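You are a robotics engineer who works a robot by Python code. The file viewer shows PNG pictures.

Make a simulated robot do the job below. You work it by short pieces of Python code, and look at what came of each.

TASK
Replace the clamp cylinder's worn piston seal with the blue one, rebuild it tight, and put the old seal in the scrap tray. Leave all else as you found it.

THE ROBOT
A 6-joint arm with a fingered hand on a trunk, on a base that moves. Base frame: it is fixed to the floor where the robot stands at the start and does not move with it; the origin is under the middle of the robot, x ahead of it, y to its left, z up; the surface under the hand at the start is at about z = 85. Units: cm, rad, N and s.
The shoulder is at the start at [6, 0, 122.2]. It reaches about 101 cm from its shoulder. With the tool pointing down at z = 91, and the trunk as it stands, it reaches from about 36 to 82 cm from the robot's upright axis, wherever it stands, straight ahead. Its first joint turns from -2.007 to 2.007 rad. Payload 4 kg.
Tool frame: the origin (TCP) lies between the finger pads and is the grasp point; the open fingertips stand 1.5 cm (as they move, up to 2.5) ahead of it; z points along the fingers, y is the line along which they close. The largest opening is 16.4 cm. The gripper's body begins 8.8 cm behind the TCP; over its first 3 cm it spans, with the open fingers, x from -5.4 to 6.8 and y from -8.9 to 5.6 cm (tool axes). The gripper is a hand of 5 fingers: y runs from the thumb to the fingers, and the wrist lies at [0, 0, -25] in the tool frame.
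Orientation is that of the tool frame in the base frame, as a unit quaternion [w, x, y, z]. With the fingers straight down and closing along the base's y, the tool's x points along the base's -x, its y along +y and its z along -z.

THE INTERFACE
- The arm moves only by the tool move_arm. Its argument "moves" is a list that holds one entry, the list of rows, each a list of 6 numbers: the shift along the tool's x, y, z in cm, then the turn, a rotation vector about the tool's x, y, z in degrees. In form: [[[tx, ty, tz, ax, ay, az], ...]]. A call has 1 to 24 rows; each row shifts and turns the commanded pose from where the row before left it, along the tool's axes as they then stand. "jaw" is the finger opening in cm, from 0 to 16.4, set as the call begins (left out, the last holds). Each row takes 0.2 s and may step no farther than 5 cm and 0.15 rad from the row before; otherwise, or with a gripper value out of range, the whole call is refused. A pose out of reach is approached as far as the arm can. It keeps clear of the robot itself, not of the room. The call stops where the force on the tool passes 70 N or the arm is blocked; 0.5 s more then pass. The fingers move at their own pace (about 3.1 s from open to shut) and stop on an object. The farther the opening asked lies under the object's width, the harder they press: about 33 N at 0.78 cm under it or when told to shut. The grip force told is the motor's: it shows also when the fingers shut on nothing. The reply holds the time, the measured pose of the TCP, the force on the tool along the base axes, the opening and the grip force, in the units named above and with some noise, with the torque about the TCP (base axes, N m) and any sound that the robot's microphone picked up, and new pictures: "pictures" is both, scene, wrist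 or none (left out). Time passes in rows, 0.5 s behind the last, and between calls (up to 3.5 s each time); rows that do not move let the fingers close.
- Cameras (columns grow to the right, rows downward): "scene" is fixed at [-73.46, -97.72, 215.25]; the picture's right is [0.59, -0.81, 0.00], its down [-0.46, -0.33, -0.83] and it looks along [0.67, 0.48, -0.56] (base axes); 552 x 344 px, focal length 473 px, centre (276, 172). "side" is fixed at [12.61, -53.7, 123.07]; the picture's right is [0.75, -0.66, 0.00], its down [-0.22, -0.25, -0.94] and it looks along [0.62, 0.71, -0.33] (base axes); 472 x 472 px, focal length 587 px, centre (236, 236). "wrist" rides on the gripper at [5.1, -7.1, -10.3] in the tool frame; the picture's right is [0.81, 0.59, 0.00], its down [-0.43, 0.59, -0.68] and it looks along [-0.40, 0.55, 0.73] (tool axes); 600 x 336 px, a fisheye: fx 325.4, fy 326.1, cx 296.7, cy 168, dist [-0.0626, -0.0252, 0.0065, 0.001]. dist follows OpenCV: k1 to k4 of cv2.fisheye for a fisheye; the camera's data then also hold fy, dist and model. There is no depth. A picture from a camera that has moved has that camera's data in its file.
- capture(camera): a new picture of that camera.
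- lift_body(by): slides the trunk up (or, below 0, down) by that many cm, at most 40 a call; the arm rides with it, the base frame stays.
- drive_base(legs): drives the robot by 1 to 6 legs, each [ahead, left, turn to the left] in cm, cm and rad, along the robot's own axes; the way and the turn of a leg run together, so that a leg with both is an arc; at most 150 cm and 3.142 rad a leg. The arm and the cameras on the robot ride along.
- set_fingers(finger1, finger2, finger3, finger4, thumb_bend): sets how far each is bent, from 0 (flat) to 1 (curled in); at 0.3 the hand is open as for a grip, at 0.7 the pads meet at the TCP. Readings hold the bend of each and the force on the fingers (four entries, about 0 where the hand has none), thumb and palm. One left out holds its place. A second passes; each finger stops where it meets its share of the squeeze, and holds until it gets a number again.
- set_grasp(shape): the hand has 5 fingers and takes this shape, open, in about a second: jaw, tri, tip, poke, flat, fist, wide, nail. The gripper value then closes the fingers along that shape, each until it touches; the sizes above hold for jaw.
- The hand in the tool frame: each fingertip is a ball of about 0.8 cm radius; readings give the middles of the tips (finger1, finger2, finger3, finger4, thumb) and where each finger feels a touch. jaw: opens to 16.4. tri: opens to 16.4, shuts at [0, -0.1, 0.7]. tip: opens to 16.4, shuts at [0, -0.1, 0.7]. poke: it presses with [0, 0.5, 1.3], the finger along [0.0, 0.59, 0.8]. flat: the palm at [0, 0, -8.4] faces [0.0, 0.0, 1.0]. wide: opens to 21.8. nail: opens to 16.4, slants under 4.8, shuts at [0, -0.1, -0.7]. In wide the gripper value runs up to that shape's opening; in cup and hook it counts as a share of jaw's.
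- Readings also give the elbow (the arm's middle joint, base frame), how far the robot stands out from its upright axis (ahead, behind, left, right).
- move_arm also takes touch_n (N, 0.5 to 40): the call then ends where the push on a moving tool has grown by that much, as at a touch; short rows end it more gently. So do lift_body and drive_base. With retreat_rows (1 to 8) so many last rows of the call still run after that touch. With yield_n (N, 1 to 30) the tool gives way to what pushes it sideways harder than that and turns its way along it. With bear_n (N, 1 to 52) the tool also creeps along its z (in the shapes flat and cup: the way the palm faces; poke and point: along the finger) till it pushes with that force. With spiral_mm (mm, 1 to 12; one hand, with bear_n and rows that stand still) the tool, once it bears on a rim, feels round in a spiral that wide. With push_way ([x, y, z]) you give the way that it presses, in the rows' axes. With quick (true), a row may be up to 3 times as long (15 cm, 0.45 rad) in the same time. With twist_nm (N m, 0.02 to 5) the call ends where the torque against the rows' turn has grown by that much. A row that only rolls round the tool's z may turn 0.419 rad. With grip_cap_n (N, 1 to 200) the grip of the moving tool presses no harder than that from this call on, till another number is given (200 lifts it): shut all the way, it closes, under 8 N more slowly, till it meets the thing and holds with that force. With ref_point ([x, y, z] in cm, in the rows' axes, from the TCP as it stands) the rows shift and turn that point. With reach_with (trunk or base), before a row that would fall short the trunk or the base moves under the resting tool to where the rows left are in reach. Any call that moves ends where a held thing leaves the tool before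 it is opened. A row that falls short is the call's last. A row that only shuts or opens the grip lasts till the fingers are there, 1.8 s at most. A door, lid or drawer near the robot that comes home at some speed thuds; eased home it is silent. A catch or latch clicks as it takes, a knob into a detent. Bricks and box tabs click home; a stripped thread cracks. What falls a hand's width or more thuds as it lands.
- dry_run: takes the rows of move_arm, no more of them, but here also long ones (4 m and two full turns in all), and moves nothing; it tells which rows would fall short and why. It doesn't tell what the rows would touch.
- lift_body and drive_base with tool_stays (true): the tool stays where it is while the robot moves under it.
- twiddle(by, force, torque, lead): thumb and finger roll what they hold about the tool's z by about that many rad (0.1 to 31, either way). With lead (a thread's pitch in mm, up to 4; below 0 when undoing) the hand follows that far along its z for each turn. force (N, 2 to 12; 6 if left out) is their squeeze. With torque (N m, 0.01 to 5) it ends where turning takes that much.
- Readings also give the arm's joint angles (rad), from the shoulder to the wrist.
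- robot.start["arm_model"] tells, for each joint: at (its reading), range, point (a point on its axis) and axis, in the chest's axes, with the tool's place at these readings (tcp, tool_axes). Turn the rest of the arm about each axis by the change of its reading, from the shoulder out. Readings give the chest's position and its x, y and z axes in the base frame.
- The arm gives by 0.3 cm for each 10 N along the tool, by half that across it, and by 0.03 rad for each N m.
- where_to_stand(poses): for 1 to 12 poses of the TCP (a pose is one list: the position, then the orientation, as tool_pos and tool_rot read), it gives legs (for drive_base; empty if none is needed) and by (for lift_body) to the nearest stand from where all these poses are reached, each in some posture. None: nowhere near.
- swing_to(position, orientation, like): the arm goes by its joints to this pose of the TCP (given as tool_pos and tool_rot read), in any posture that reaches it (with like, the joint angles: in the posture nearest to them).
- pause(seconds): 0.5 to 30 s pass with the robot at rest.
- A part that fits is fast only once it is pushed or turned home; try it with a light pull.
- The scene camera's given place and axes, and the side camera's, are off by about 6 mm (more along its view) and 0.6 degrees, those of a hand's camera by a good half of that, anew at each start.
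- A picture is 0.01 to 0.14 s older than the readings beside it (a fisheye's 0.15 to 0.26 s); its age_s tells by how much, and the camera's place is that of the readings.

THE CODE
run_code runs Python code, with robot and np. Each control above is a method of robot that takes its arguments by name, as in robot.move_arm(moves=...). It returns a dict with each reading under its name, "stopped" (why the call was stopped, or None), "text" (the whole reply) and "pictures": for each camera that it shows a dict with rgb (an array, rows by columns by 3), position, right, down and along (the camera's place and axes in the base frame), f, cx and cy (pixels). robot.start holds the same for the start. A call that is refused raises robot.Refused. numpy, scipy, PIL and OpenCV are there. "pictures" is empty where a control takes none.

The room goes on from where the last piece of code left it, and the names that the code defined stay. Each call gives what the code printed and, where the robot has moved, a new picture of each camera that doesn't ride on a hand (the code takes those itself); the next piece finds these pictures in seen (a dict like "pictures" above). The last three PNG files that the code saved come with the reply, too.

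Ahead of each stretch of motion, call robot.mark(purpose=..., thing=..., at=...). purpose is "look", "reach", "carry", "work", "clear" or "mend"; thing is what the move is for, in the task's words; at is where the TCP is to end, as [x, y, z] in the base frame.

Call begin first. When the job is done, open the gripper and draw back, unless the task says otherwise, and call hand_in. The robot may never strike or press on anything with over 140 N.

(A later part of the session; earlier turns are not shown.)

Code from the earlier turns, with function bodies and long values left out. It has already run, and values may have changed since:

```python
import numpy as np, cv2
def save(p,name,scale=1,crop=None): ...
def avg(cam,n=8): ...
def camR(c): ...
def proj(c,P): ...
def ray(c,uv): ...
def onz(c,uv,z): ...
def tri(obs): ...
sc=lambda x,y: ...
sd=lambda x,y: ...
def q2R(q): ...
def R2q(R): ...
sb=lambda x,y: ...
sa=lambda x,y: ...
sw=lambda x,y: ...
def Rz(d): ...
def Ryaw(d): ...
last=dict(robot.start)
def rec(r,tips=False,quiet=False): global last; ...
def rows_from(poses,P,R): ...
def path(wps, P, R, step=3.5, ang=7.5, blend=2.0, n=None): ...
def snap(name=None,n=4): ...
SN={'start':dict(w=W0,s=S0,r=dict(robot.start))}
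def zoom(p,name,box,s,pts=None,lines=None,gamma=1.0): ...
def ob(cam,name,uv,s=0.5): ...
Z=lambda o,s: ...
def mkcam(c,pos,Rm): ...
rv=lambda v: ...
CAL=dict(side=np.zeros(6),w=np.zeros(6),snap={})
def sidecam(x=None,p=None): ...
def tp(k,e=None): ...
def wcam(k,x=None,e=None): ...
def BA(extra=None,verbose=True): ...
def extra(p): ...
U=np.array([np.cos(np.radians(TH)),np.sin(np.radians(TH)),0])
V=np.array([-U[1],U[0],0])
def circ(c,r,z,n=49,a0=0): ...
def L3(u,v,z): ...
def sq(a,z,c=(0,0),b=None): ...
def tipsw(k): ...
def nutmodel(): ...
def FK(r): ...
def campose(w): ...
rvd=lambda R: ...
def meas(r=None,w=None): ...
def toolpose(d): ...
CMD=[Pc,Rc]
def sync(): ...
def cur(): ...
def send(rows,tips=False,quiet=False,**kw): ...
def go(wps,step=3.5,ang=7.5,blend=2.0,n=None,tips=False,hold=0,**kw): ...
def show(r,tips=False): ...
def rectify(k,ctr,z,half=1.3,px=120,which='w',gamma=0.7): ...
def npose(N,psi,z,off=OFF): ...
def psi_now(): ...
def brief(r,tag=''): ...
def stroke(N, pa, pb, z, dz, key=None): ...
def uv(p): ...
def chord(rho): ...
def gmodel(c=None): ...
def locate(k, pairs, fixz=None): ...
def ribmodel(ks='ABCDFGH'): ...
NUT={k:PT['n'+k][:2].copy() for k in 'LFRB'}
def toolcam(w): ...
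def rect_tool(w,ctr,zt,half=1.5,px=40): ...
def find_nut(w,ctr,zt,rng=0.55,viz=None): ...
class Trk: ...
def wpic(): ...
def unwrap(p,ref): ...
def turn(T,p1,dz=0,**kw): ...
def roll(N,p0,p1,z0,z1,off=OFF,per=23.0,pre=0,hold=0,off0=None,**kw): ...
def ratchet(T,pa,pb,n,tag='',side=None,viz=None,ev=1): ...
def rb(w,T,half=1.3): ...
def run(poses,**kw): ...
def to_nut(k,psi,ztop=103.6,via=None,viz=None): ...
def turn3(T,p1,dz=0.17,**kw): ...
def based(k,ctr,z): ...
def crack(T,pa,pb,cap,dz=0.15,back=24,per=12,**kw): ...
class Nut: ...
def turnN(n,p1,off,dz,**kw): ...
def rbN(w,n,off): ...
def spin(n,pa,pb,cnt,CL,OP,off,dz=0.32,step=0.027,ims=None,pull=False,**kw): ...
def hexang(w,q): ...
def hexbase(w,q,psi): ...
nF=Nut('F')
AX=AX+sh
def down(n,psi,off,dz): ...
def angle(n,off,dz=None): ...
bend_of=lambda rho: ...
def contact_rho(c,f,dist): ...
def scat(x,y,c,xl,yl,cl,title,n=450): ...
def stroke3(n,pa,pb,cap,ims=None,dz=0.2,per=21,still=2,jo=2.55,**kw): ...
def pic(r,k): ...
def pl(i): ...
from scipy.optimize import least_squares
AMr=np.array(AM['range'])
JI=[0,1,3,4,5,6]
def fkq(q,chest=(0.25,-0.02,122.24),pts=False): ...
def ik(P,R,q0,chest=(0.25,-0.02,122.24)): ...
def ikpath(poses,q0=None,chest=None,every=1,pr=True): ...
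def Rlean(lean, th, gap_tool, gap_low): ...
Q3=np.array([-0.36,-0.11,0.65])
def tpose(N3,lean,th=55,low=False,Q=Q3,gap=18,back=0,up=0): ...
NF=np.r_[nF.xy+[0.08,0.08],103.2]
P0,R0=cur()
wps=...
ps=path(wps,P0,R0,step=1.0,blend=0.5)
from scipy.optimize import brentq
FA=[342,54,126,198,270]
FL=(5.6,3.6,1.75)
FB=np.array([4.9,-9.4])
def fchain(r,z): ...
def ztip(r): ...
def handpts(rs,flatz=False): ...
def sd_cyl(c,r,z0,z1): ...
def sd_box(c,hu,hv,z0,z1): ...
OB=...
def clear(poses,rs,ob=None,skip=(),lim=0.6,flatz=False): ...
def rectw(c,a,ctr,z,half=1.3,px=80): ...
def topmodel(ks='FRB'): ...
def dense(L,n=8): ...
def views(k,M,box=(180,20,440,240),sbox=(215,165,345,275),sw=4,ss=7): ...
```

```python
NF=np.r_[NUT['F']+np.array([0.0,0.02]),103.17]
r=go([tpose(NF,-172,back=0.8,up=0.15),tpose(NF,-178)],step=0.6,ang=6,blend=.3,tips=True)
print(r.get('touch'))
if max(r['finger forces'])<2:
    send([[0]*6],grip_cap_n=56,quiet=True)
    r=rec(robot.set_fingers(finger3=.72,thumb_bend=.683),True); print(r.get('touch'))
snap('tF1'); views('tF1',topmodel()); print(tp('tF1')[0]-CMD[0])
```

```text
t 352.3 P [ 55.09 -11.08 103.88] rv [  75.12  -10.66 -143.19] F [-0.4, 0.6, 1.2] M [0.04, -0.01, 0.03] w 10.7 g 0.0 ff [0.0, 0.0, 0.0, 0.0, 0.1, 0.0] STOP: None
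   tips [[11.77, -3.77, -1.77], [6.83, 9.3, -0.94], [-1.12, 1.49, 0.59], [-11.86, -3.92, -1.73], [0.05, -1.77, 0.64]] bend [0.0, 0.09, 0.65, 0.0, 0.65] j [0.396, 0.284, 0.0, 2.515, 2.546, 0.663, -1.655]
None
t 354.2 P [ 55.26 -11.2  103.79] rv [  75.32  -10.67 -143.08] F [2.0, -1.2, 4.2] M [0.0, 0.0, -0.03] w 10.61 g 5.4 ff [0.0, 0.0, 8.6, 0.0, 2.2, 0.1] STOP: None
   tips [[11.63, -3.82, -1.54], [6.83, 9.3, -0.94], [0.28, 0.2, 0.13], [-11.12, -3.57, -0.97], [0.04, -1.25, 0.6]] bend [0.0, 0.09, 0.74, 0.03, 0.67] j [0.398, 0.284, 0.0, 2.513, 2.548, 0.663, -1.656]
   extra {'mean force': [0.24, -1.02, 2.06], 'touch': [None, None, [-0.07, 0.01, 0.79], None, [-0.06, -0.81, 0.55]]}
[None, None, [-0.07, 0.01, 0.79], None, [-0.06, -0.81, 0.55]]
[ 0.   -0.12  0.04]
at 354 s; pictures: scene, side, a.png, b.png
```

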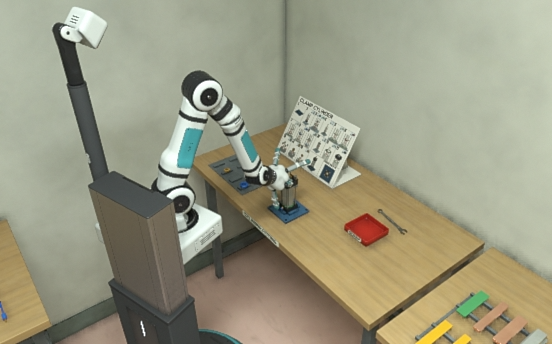

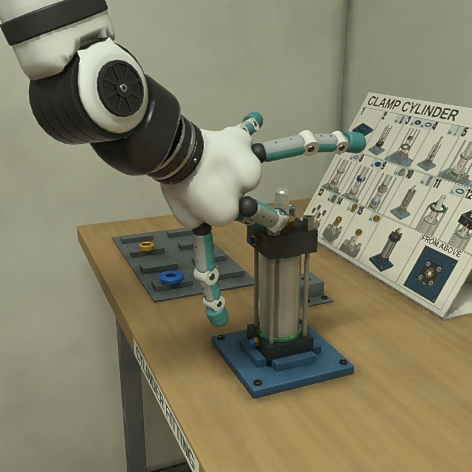

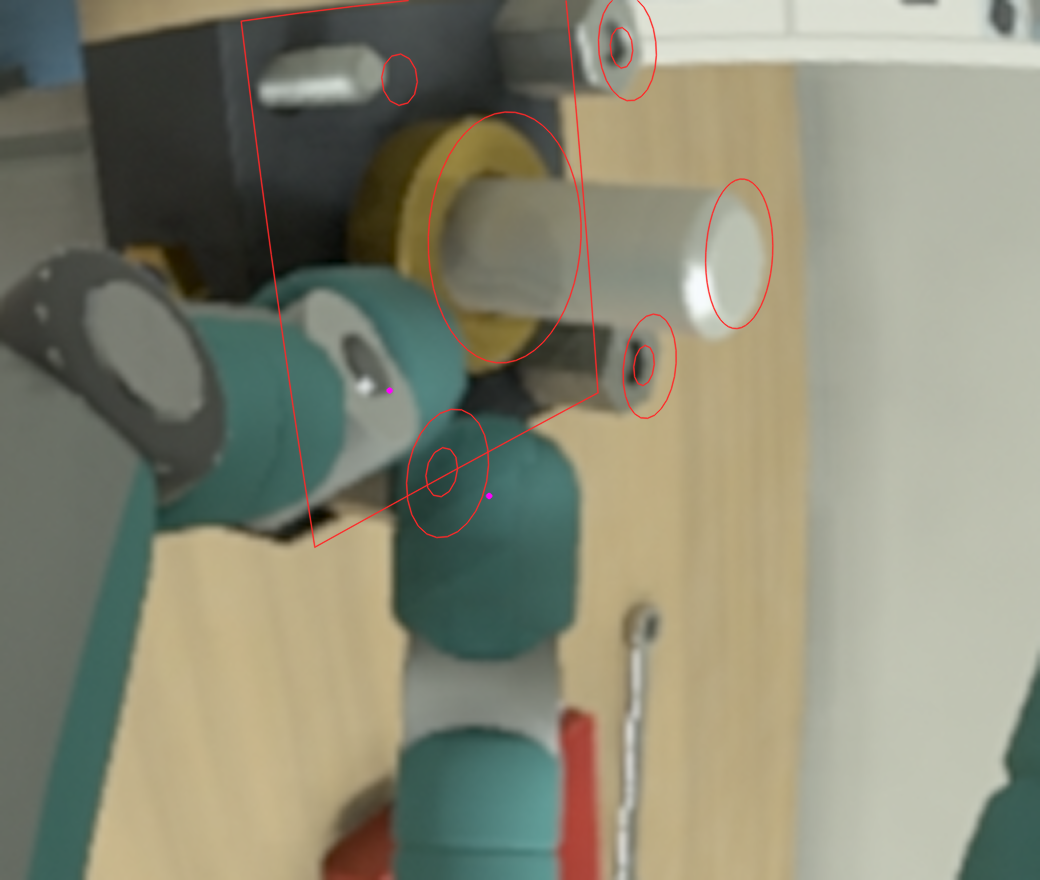

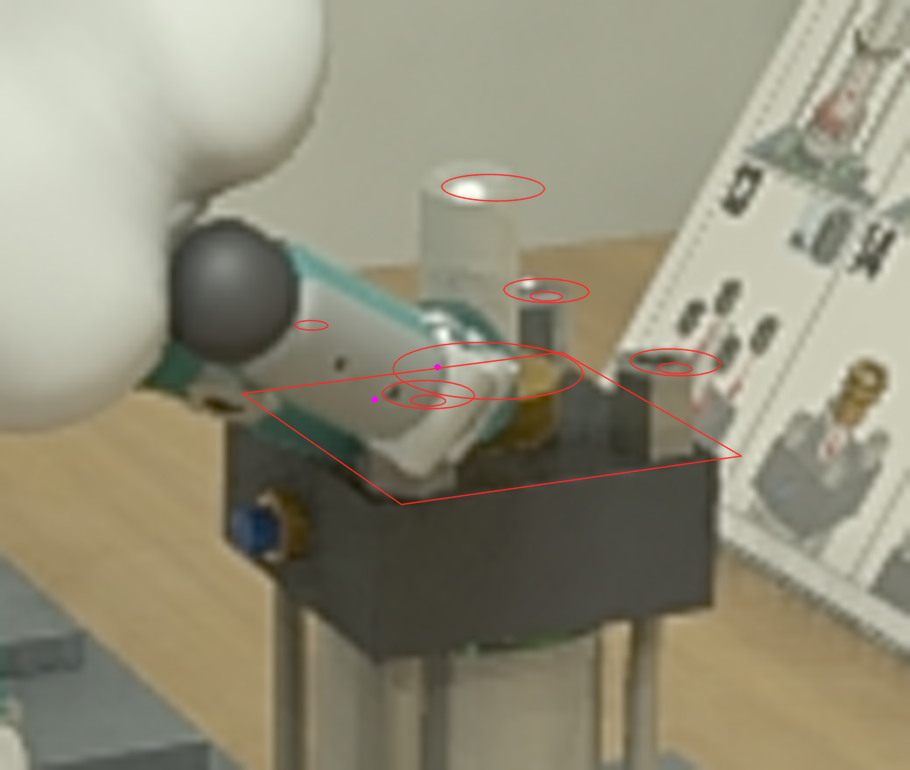

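```python
robot.mark(purpose='mend',thing='tie-rod nut',at=[float(x) for x in tpose(NF,-178,65,True)[0]])
r=rec(robot.set_fingers(finger3=.64,thumb_bend=.65),True)
for th in (55,65,72):
  for k,N in(('F',NF),('B',np.r_[NUT['B'],103.2])):
    for l in(-185,-175,-150,-125,-115): print(th,k,l,end=' '); clear([tpose(N,l,th,True)],[11.5,11.5,1.8,11.5,1.8],skip=['n'+k,'head'],lim=.3)
    q=np.array(last['joint angles']); q[6]+=np.pi
    ikpath([tpose(N,l,th,True) for l in(-180,-150,-115)],q)
```

```text
t 355.6 P [ 55.05 -11.12 103.92] rv [  75.    -10.5  -143.26] F [0.1, 0.1, 0.2] M [0.03, 0.04, 0.0] w 10.54 g 0.0 ff [0.0, 0.0, 0.0, 0.0, 0.0, 0.1] STOP: None
   tips [[11.67, -3.75, -1.44], [6.83, 9.3, -0.94], [-1.25, 1.73, 0.64], [-11.12, -3.57, -0.97], [0.05, -1.81, 0.58]] bend [0.0, 0.09, 0.63, 0.03, 0.65] j [0.398, 0.284, 0.0, 2.515, 2.545, 0.663, -1.655]
   extra {'mean force': [1.15, 0.23, 2.36]}
55 F -185 {'gland': (0.16, '3.3', 0)}
55 F -175 {}
55 F -150 {}
55 F -125 {'gland': (0.26, 'T.3', 0)}
55 F -115 {'gland': (-0.03, 'T.3', 0)}
0 [0.37 0.3  2.53 2.64 0.67 1.44]  
1 [0.61 0.42 2.3  1.68 0.84 1.78]  
2 [0.64 0.63 1.89 1.04 1.19 1.91]  
55 B -185 {'nR': (0.11, 'T.1', 0)}
55 B -175 {'nR': (0.15, 'T.1', 0)}
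55 B -150 {}
55 B -125 {'nL': (0.11, '3.1', 0)}
55 B -115 {'rod': (-0.06, '3.1', 0), 'gland': (0.1, '3.2', 0), 'nL': (0.17, '3.1', 0)}
0 [0.24 0.36 2.4  2.79 0.6  1.41]  
1 [0.48 0.47 2.2  1.76 0.78 1.83]  
2 [0.54 0.69 1.78 1.09 1.16 1.99]  
65 F -185 {'gland': (0.18, '3.3', 0)}
65 F -175 {}
65 F -150 {}
65 F -125 {'gland': (0.29, 'T.3', 0)}
65 F -115 {'gland': (-0.0, 'T.3', 0)}
0 [0.4  0.41 2.56 2.7  0.98 1.33] LIM 
1 [0.66 0.52 2.31 1.8  1.04 1.6 ]  
2 [0.68 0.73 1.86 1.13 1.33 1.82]  
65 B -185 {'rod': (0.17, 'T.1', 0), 'gland': (0.23, 'T.2', 0), 'nR': (-0.01, 'T.1', 0)}
65 B -175 {'nR': (-0.03, 'T.1', 0)}
65 B -150 {'nL': (0.28, '3.1', 0)}
65 B -125 {'nL': (-0.04, '3.1', 0)}
65 B -115 {'rod': (-0.22, '3.1', 0), 'gland': (0.02, '3.2', 0), 'nL': (0.11, '3.1', 0)}
0 [0.26 0.46 2.44 2.84 0.9  1.33] LIM 
1 [0.52 0.56 2.22 1.9  0.98 1.64]  
2 [0.58 0.78 1.75 1.2  1.29 1.89]  
72 F -185 {'gland': (0.2, '3.3', 0)}
72 F -175 {}
72 F -150 {}
72 F -125 {}
72 F -115 {'gland': (0.02, 'T.3', 0)}
0 [0.42 0.52 2.56 2.72 1.2  1.28] LIM 
1 [0.69 0.6  2.3  1.84 1.18 1.5 ]  
2 [0.7  0.8  1.83 1.19 1.42 1.76] LIM 
72 B -185 {'rod': (0.09, 'T.1', 0), 'gland': (0.15, 'T.2', 0), 'nR': (-0.09, 'T.1', 0)}
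72 B -175 {'nR': (-0.16, 'T.1', 0)}
72 B -150 {'nL': (0.02, '3.1', 0), 'nR': (0.21, 'T.1', 0)}
72 B -125 {'rod': (0.22, '3.1', 0), 'gland': (0.22, '3.2', 0), 'nL': (-0.14, '3.1', 0)}
72 B -115 {'rod': (-0.3, '3.1', 0), 'gland': (-0.04, '3.2', 0), 'nL': (0.07, '3.1', 0)}
0 [0.27 0.55 2.45 2.86 1.12 1.3 ] LIM 
1 [0.55 0.63 2.21 1.96 1.13 1.54]  
2 [0.6  0.84 1.73 1.26 1.39 1.83] LIM
at 356 s; pictures: scene, side
```

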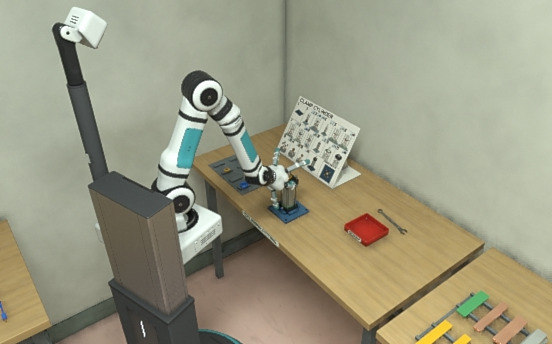

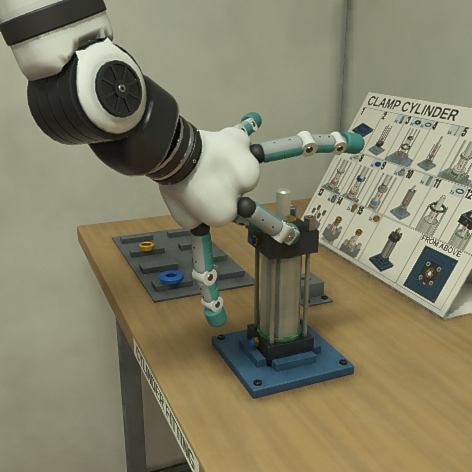

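```python
TH=62
P0,R0=cur(); Pa,Ra=tpose(NF,-175,TH,False,back=2.8,up=0.7)
ps=path([(Pa,Ra)],P0,R0,step=1.2,blend=.3)
ps+=[(Pa,Ra@rv([0,0,22.5*i])) for i in range(1,9)]
ps+=path([tpose(NF,-175,TH,True,back=1.0,up=0.25),tpose(NF,-175,TH,True,up=0.03)],*ps[-1],step=0.7,blend=.3)
clear(ps,[11.5,11.5,2.1,11.5,1.8]); ikpath(ps,every=5)
r=run(ps,tips=True)
snap('tF2'); views('tF2',topmodel()); print(tp('tF2')[0]-CMD[0]); print(tipsw('tF2')[[2,4]])
```

```text
{'gland': (0.46, '3.3', 17), 'head': (0.36, 'T.3', 0), 'nF': (0.18, 'T.3', 17)}
0 [ 0.4   0.28  2.53  2.54  0.69 -1.66]  
1 [ 0.44  0.27  2.56  2.5   0.75 -1.67] LIM 
2 [ 0.47  0.26  2.58  2.47  0.82 -1.68] LIM 
3 [ 0.49  0.26  2.6   2.45  0.85 -1.68] LIM 
4 [ 0.49  0.26  2.6   2.45  0.85 -1.29] LIM 
5 [ 0.49  0.26  2.6   2.45  0.85 -0.89] LIM 
6 [ 0.49  0.26  2.6   2.45  0.85 -0.5 ] LIM 
7 [ 0.49  0.26  2.6   2.45  0.85 -0.11] LIM 
8 [0.49 0.26 2.6  2.45 0.85 0.28] LIM 
9 [0.49 0.26 2.6  2.45 0.85 0.68] LIM 
10 [0.49 0.26 2.6  2.45 0.85 1.07] LIM 
11 [0.49 0.26 2.6  2.45 0.85 1.46] LIM 
12 [0.49 0.27 2.59 2.45 0.86 1.45] LIM 
13 [0.48 0.3  2.58 2.47 0.87 1.44] LIM 
14 [0.47 0.33 2.57 2.48 0.88 1.43] LIM 
15 [0.47 0.35 2.55 2.5  0.88 1.42] LIM 
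16 [0.46 0.37 2.54 2.51 0.89 1.41] LIM 
17 [0.45 0.38 2.53 2.52 0.89 1.41]  
t 356.4 P [ 53.68 -11.48 104.93] rv [  79.82  -10.3  -139.84] F [-0.1, 0.3, 0.7] M [-0.03, 0.0, 0.02] w 10.53 g 0.0 ff [0.0, 0.0, 0.0, 0.1, 0.1, 0.0] STOP: None
   tips [[11.67, -3.75, -1.44], [6.83, 9.3, -0.94], [-1.2, 1.65, 0.75], [-11.12, -3.57, -0.97], [0.05, -1.81, 0.58]] bend [0.0, 0.09, 0.64, 0.03, 0.65] j [0.452, 0.267, 0.0, 2.562, 2.491, 0.768, -1.667]
   extra {'out of reach, approached as far as the arm can': 'row 3 (row 3: joint 3 at its end (1 is at the shoulder); short by 1.0 cm and 0.035 rad)'}
[-1.   -0.19  1.81]
[[ 54.19 -13.34 104.06]
 [ 53.88  -9.68 104.24]]
at 356 s; pictures: scene, side, a.png, b.png
```

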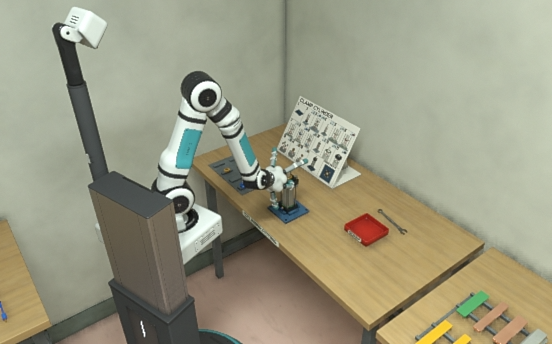

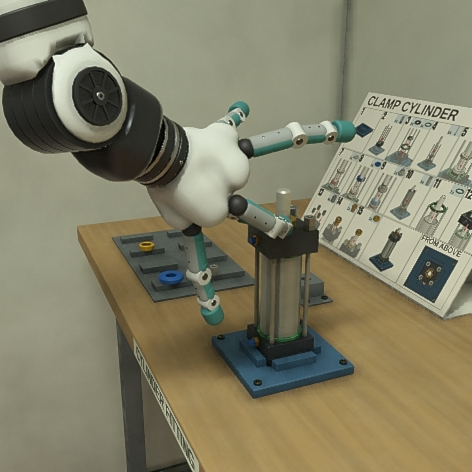

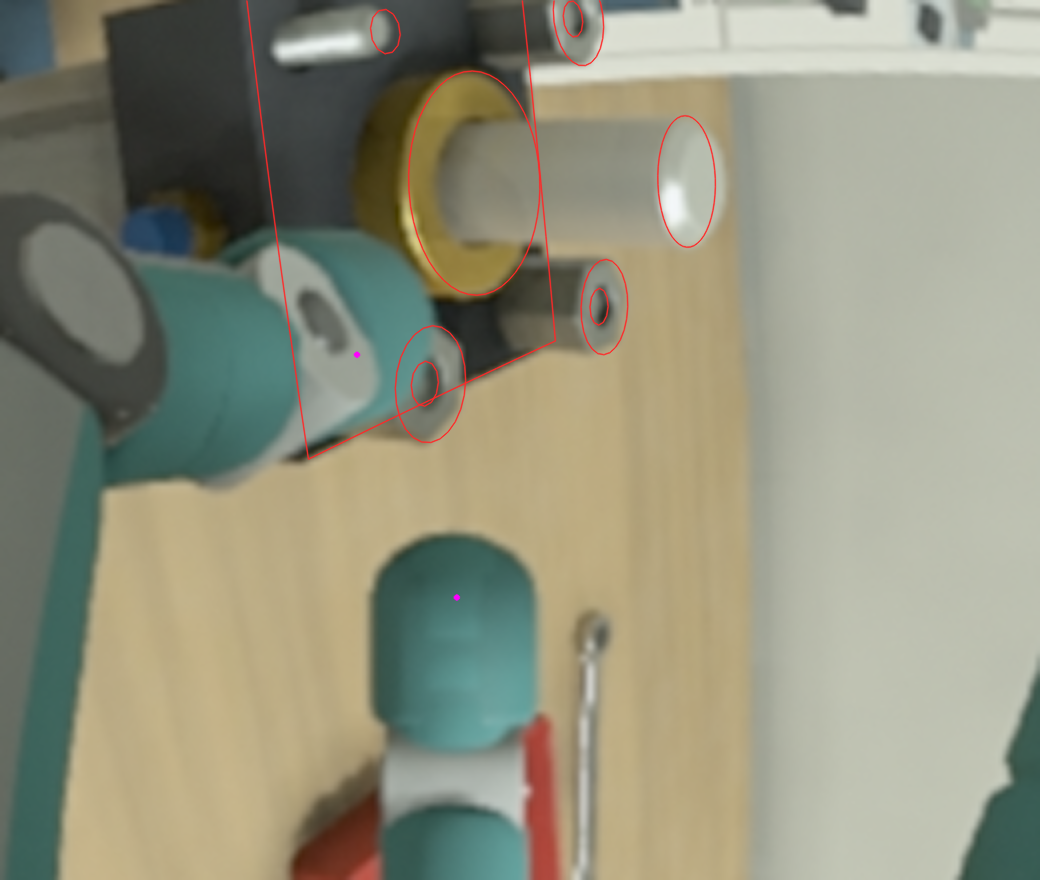

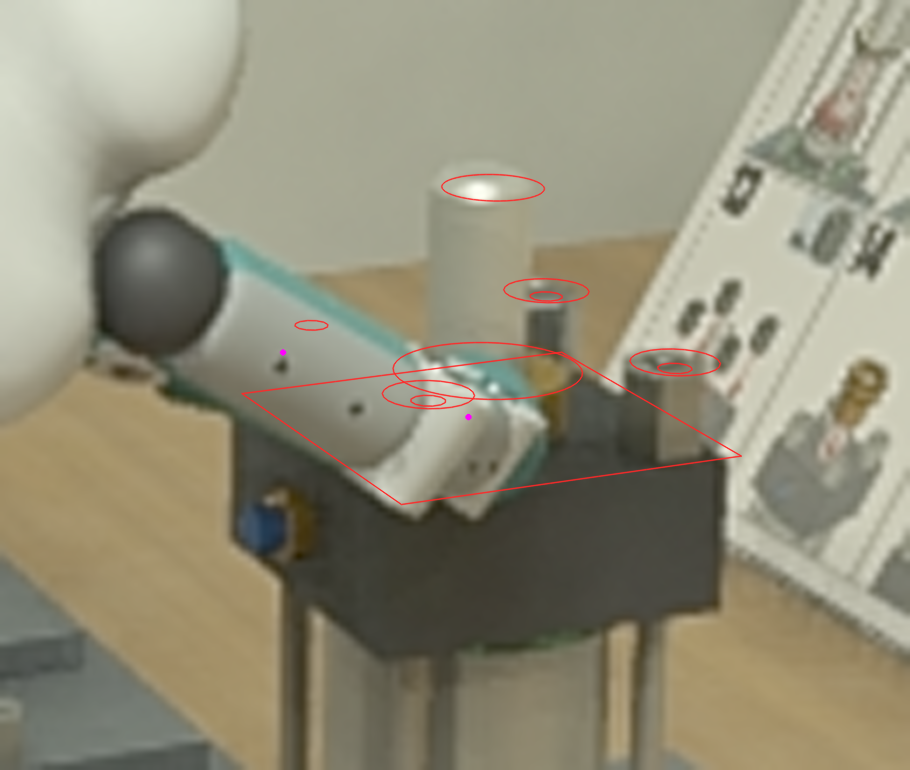

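```python
_send0=send
def send(rows,tips=False,quiet=False,**kw):
    r=_send0(rows,tips,quiet,**kw)
    if any('out of reach' in k for k in r):
        sync(); r['stopped']=r['stopped'] or 'short'; print('SHORT',[v for k,v in r.items() if 'out of reach' in k])
    return r
def okpath(ps,m=0.02,q0=None):
    Q=ikpath(ps,q0,pr=False); mg=np.minimum(Q-AMr[:,0],AMr[:,1]-Q)[:,JI]; dq=np.abs(np.diff(np.vstack([last['joint angles'] if q0 is None else q0,Q]),axis=0)).max()
    print('joint margin',mg.min(0).round(2),'max step %.2f'%dq,'end',Q[-1][JI].round(2)); return mg.min()>m and dq<0.45
sync(); P0,R0=cur(); Pa,Ra=tpose(NF,-163,TH,False,back=2.4,up=0.7)
ps=path([(Pa,Ra)],P0,R0,step=1.2,blend=.3)
ps+=[(Pa,Ra@rv([0,0,22.5*i])) for i in range(1,9)]
ps+=path([tpose(NF,-169,TH,True,back=1.0,up=0.25),tpose(NF,-174,TH,True,up=0.03)],*ps[-1],step=0.7,blend=.3)
clear(ps,[11.5,11.5,2.1,11.5,1.8])
if okpath(ps,0.005):
    r=run(ps,tips=True)
    snap('tF2'); views('tF2',topmodel()); print(tp('tF2')[0]-CMD[0]); print(tipsw('tF2')[[2,4]])
```

```text
{'gland': (0.49, '3.3', 16), 'head': (0.39, '3.3', 16), 'nF': (0.18, 'T.3', 16)}
joint margin [1.34 0.59 0.02 0.38 0.51 1.36] max step 0.39 end [0.46 0.39 2.52 2.49 0.89 1.41]
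t 360.1 P [ 54.84 -11.02 103.01] rv [ -6.18 -62.17  21.81] F [-0.1, 0.5, -0.1] M [0.01, 0.02, -0.05] w 10.53 g 0.0 ff [0.1, 0.1, 0.1, 0.1, 0.0, 0.0] STOP: None
   tips [[11.67, -3.75, -1.44], [6.83, 9.3, -0.94], [-1.2, 1.65, 0.75], [-11.12, -3.57, -0.97], [0.05, -1.81, 0.58]] bend [0.0, 0.09, 0.64, 0.03, 0.65] j [0.471, 0.393, 0.0, 2.52, 2.468, 0.897, 1.422]
[ 0.05  0.18 -0.24]
[[ 55.55  -9.04 103.15]
 [ 55.75 -12.72 103.1 ]]
at 360 s; pictures: scene, side, a.png, b.png
```

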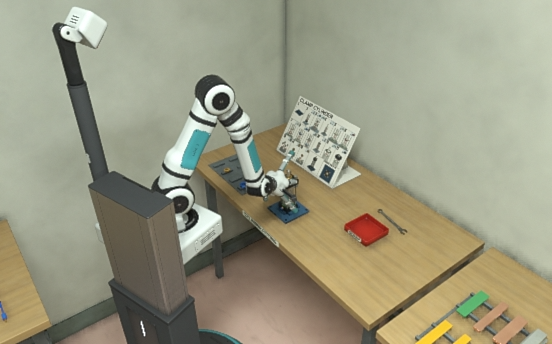

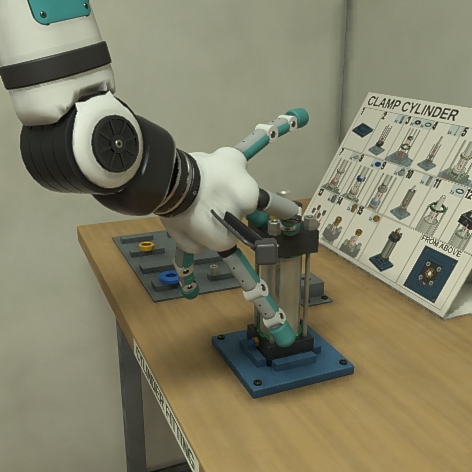

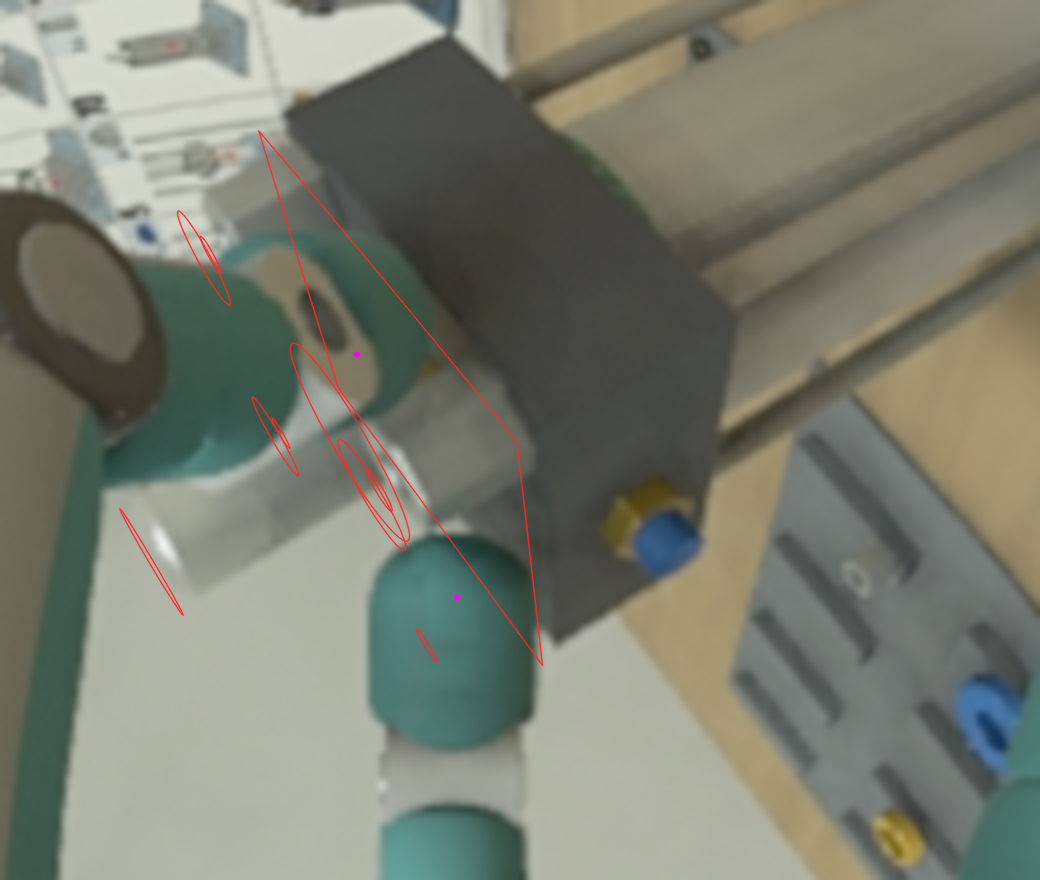

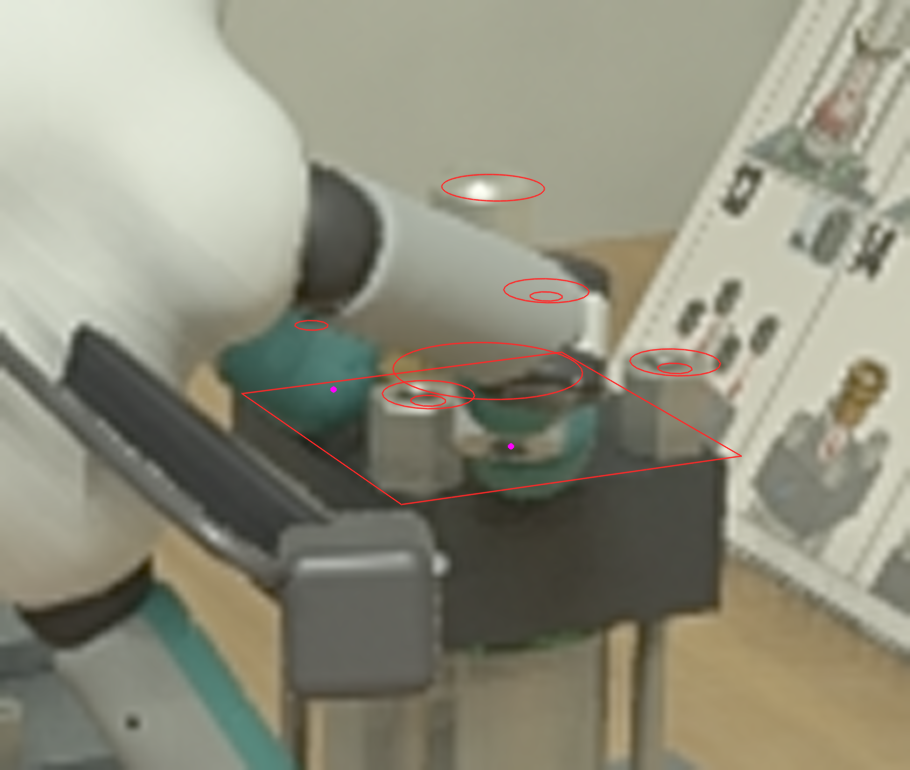

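```python
px4=lambda x,y,box=(180,20),s=4:np.array([x/s+box[0],y/s+box[1]])
pairs=[(L3(2.95,-2.95,102.2),px4(288,116)),(L3(-2.95,2.95,102.2),px4(555,645)),(L3(2.95,-2.95,99.7),px4(450,37)),(L3(-2.95,-2.95,99.7),px4(737,318)),(L3(0,0,106.15),px4(168,540))]
def locate2(k,pairs,sig=0.3):
    def f(t):
        c=wcam(k,e=np.r_[t,0,0,0]); return np.r_[np.concatenate([proj(c,p)[0]-u for p,u in pairs]),t/sig]
    s=least_squares(f,np.zeros(3)); P=tp(k,np.r_[s.x,0,0,0])[0]
    print('locate',k,P,'shift',s.x,'res',s.fun[:-3].round(1),'vs CMD',P-CMD[0]); CAL['snap'][k]=np.r_[s.x,0,0,0]; return P
locate2('tF2',pairs); views('tF2',topmodel()); print(tipsw('tF2')[[2,4]],NUT['F'])
```

```text
locate tF2 [ 54.71 -11.11 103.33] shift [-0.1  -0.03  0.4 ] res [-1.1  0.2  1.8  0.7 -0.6  0.1 -1.  -1.8  1.2  1.3] vs CMD [-0.05  0.14  0.16]
[[ 55.45  -9.07 103.54]
 [ 55.65 -12.75 103.5 ]] [ 55.5  -11.19]
at 360 s; pictures: a.png, b.png
```

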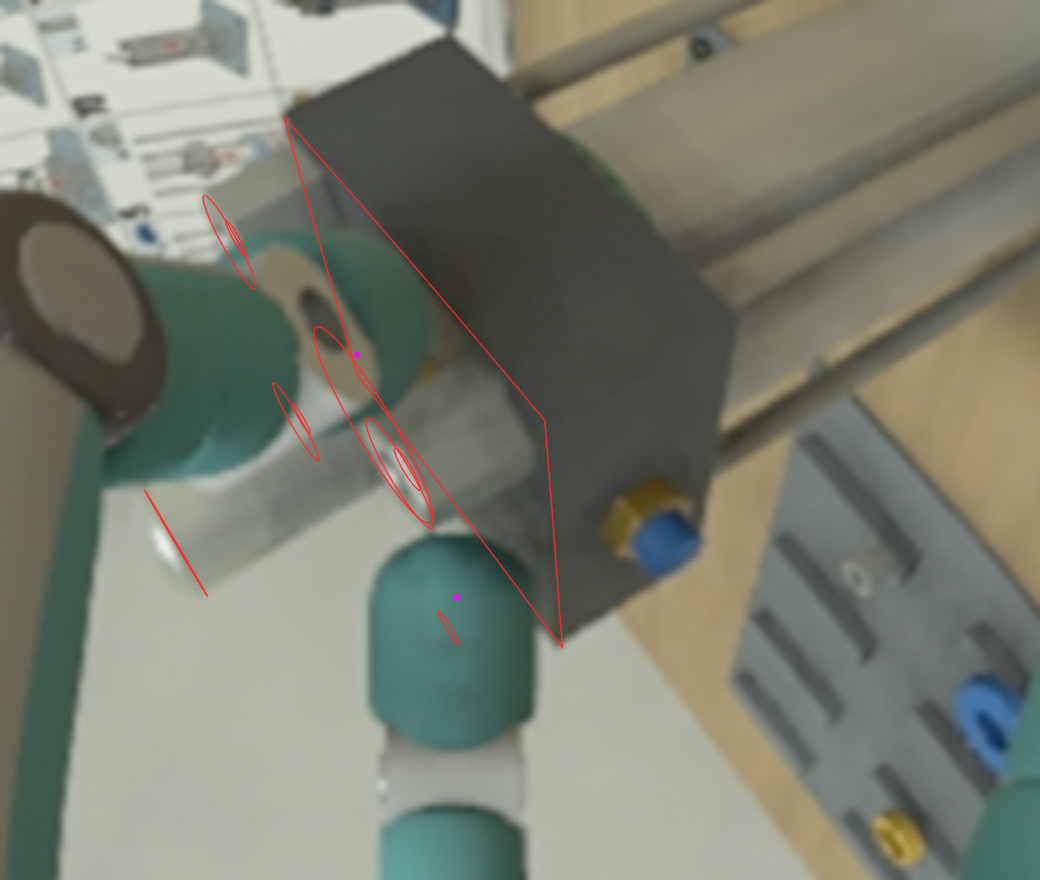

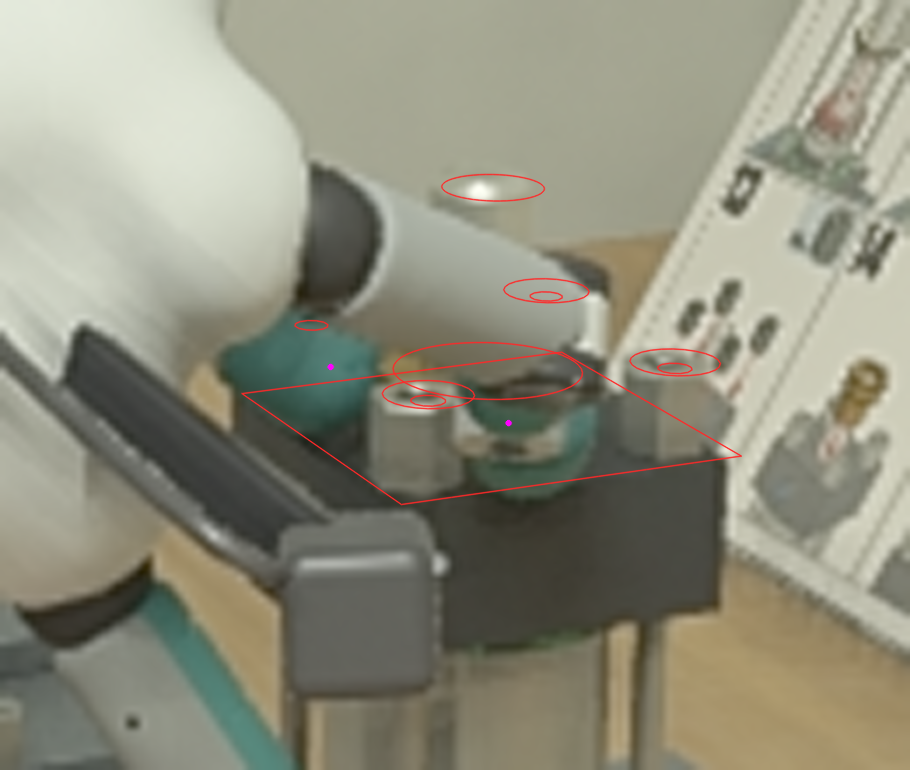

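```python
NFl=NF+[0.03,-0.13,-0.27]
robot.mark(purpose='reach',thing='tie-rod nut',at=[float(x) for x in tpose(NFl,-174,TH,True)[0]])
r=go([tpose(NFl,-174,TH,True)],n=1,grip_cap_n=48); print(r.get('touch'))
r=rec(robot.set_fingers(finger3=.705,thumb_bend=.683),True)
snap('tF3'); CAL['snap']['tF3']=CAL['snap']['tF2']; views('tF3',topmodel()); print(tp('tF3')[0]-CMD[0]); print(tipsw('tF3')[[2,4]])
```

```text
t 360.7 P [ 54.83 -11.12 102.61] rv [ -6.18 -62.17  21.81] F [-0.1, 0.8, 0.5] M [-0.02, 0.02, 0.0] w 10.53 g 0.1 ff [0.0, 0.0, 0.0, 0.0, 0.0, 0.0] STOP: None
None
t 362.1 P [ 54.62 -11.16 102.87] rv [ -6.18 -62.32  21.95] F [-8.4, 0.1, 9.1] M [-0.04, -0.11, 0.14] w 10.65 g 0.1 ff [0.1, 0.0, 0.3, 0.0, 0.1, 0.0] STOP: None
   tips [[11.67, -3.75, -1.44], [6.83, 9.3, -0.94], [-0.47, 0.74, 0.61], [-11.12, -3.57, -0.97], [0.03, -1.29, 0.7]] bend [0.0, 0.09, 0.7, 0.03, 0.68] j [0.478, 0.398, 0.0, 2.52, 2.463, 0.906, 1.417]
   extra {'mean force': [-3.23, -0.26, 4.14], 'touch': [None, None, [-0.36, 0.72, 1.49], None, None]}
[-0.36  0.14  0.38]
[[ 54.97 -10.33 103.16]
 [ 55.36 -12.38 103.25]]
at 364 s; pictures: scene, side, a.png, b.png
```

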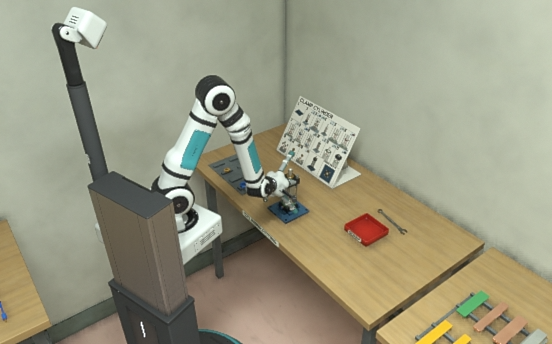

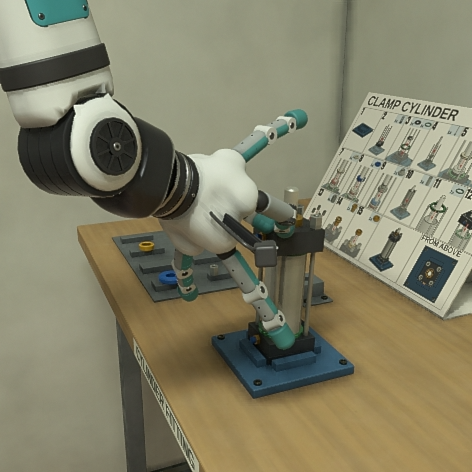

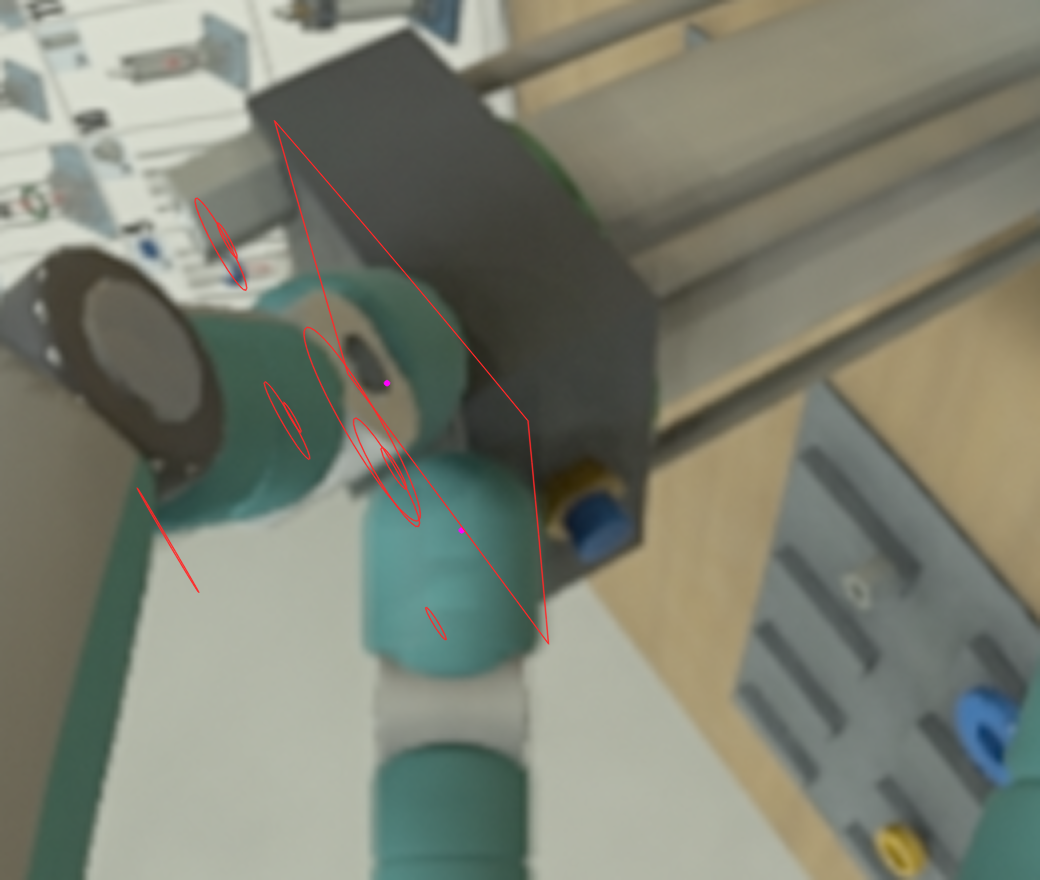

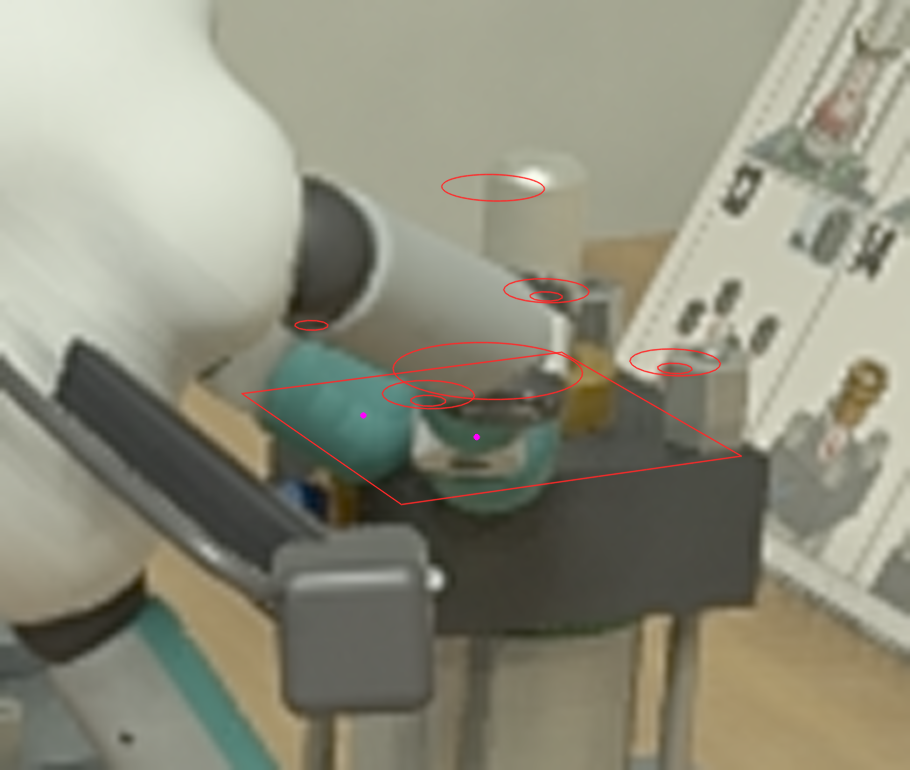

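```python
robot.mark(purpose='mend',thing='cylinder',at=[float(x) for x in CMD[0]])
r=rec(robot.set_fingers(finger3=.645,thumb_bend=.655),True)
snap('tF4'); CAL['snap']['tF4']=CAL['snap']['tF2']; views('tF4',topmodel()); print(tp('tF4')[0]-CMD[0]); print(tipsw('tF4')[[2,4]])
```

```text
t 365.5 P [ 54.79 -11.19 102.87] rv [ -5.94 -62.33  21.95] F [-1.0, 1.2, 2.5] M [0.01, -0.04, 0.05] w 10.52 g 0.1 ff [0.1, 0.0, 0.0, 0.1, 0.0, 0.0] STOP: None
   tips [[11.67, -3.75, -1.44], [6.83, 9.3, -0.94], [-1.24, 1.62, 0.73], [-11.12, -3.57, -0.97], [0.03, -1.81, 0.69]] bend [0.0, 0.09, 0.64, 0.03, 0.65] j [0.476, 0.401, 0.0, 2.517, 2.461, 0.904, 1.421]
   extra {'mean force': [-3.18, 0.45, 2.85]}
[-0.24  0.2   0.3 ]
[[ 55.28  -9.17 103.44]
 [ 55.59 -12.81 103.31]]
at 367 s; pictures: scene, side, a.png, b.png
```

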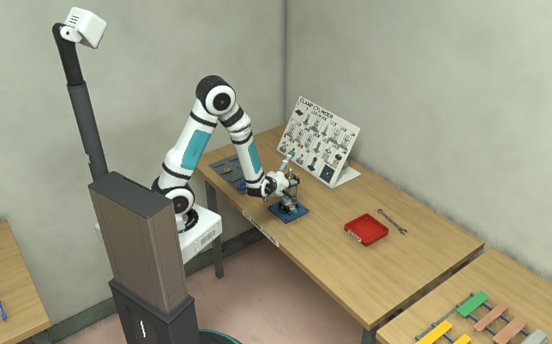

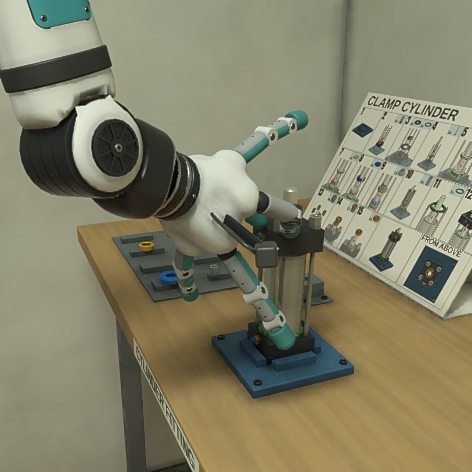

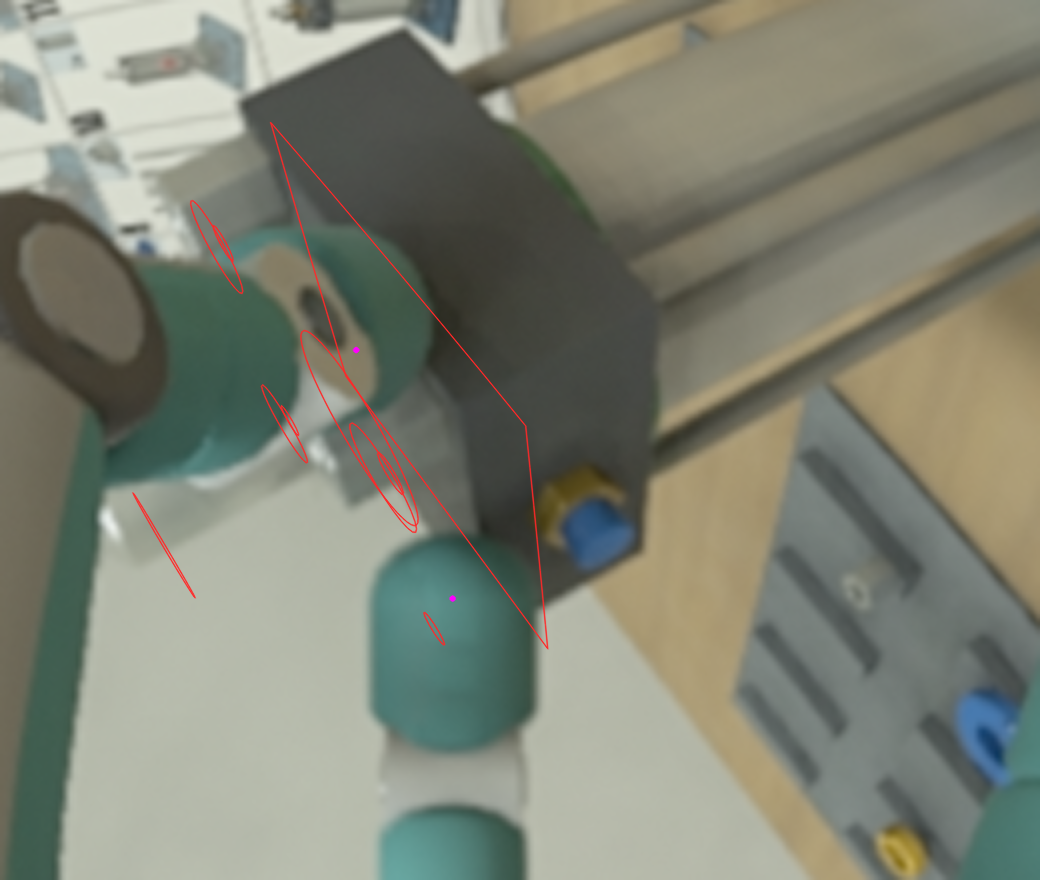

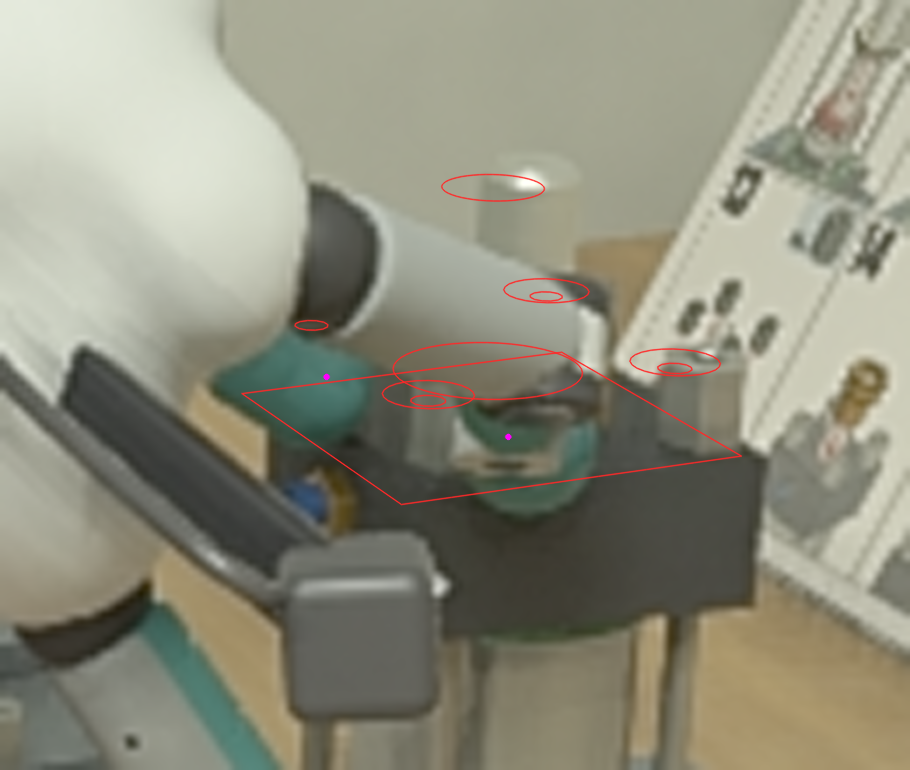

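```python
P0,R0=cur()
r=go([(P0+[-0.3,0,0.6],None)],n=5,tips=True)
snap('tF5'); CAL['snap']['tF5']=CAL['snap']['tF2']; views('tF5',topmodel()); print(tp('tF5')[0]-CMD[0]); print(tipsw('tF5')[[2,4]])
```

```text
t 372.1 P [ 54.56 -11.28 103.45] rv [ -6.06 -62.23  21.95] F [-0.1, -0.7, -0.1] M [0.01, -0.04, 0.02] w 10.52 g 0.0 ff [0.0, 0.0, 0.0, 0.1, 0.0, 0.0] STOP: None
   tips [[11.67, -3.75, -1.44], [6.83, 9.3, -0.94], [-1.2, 1.59, 0.6], [-11.12, -3.57, -0.97], [0.03, -1.81, 0.69]] bend [0.0, 0.09, 0.64, 0.03, 0.65] j [0.48, 0.377, 0.0, 2.527, 2.454, 0.894, 1.429]
[-0.11  0.17  0.25]
[[ 54.99  -9.25 104.02]
 [ 55.43 -12.84 103.86]]
at 372 s; pictures: scene, side, a.png, b.png
```

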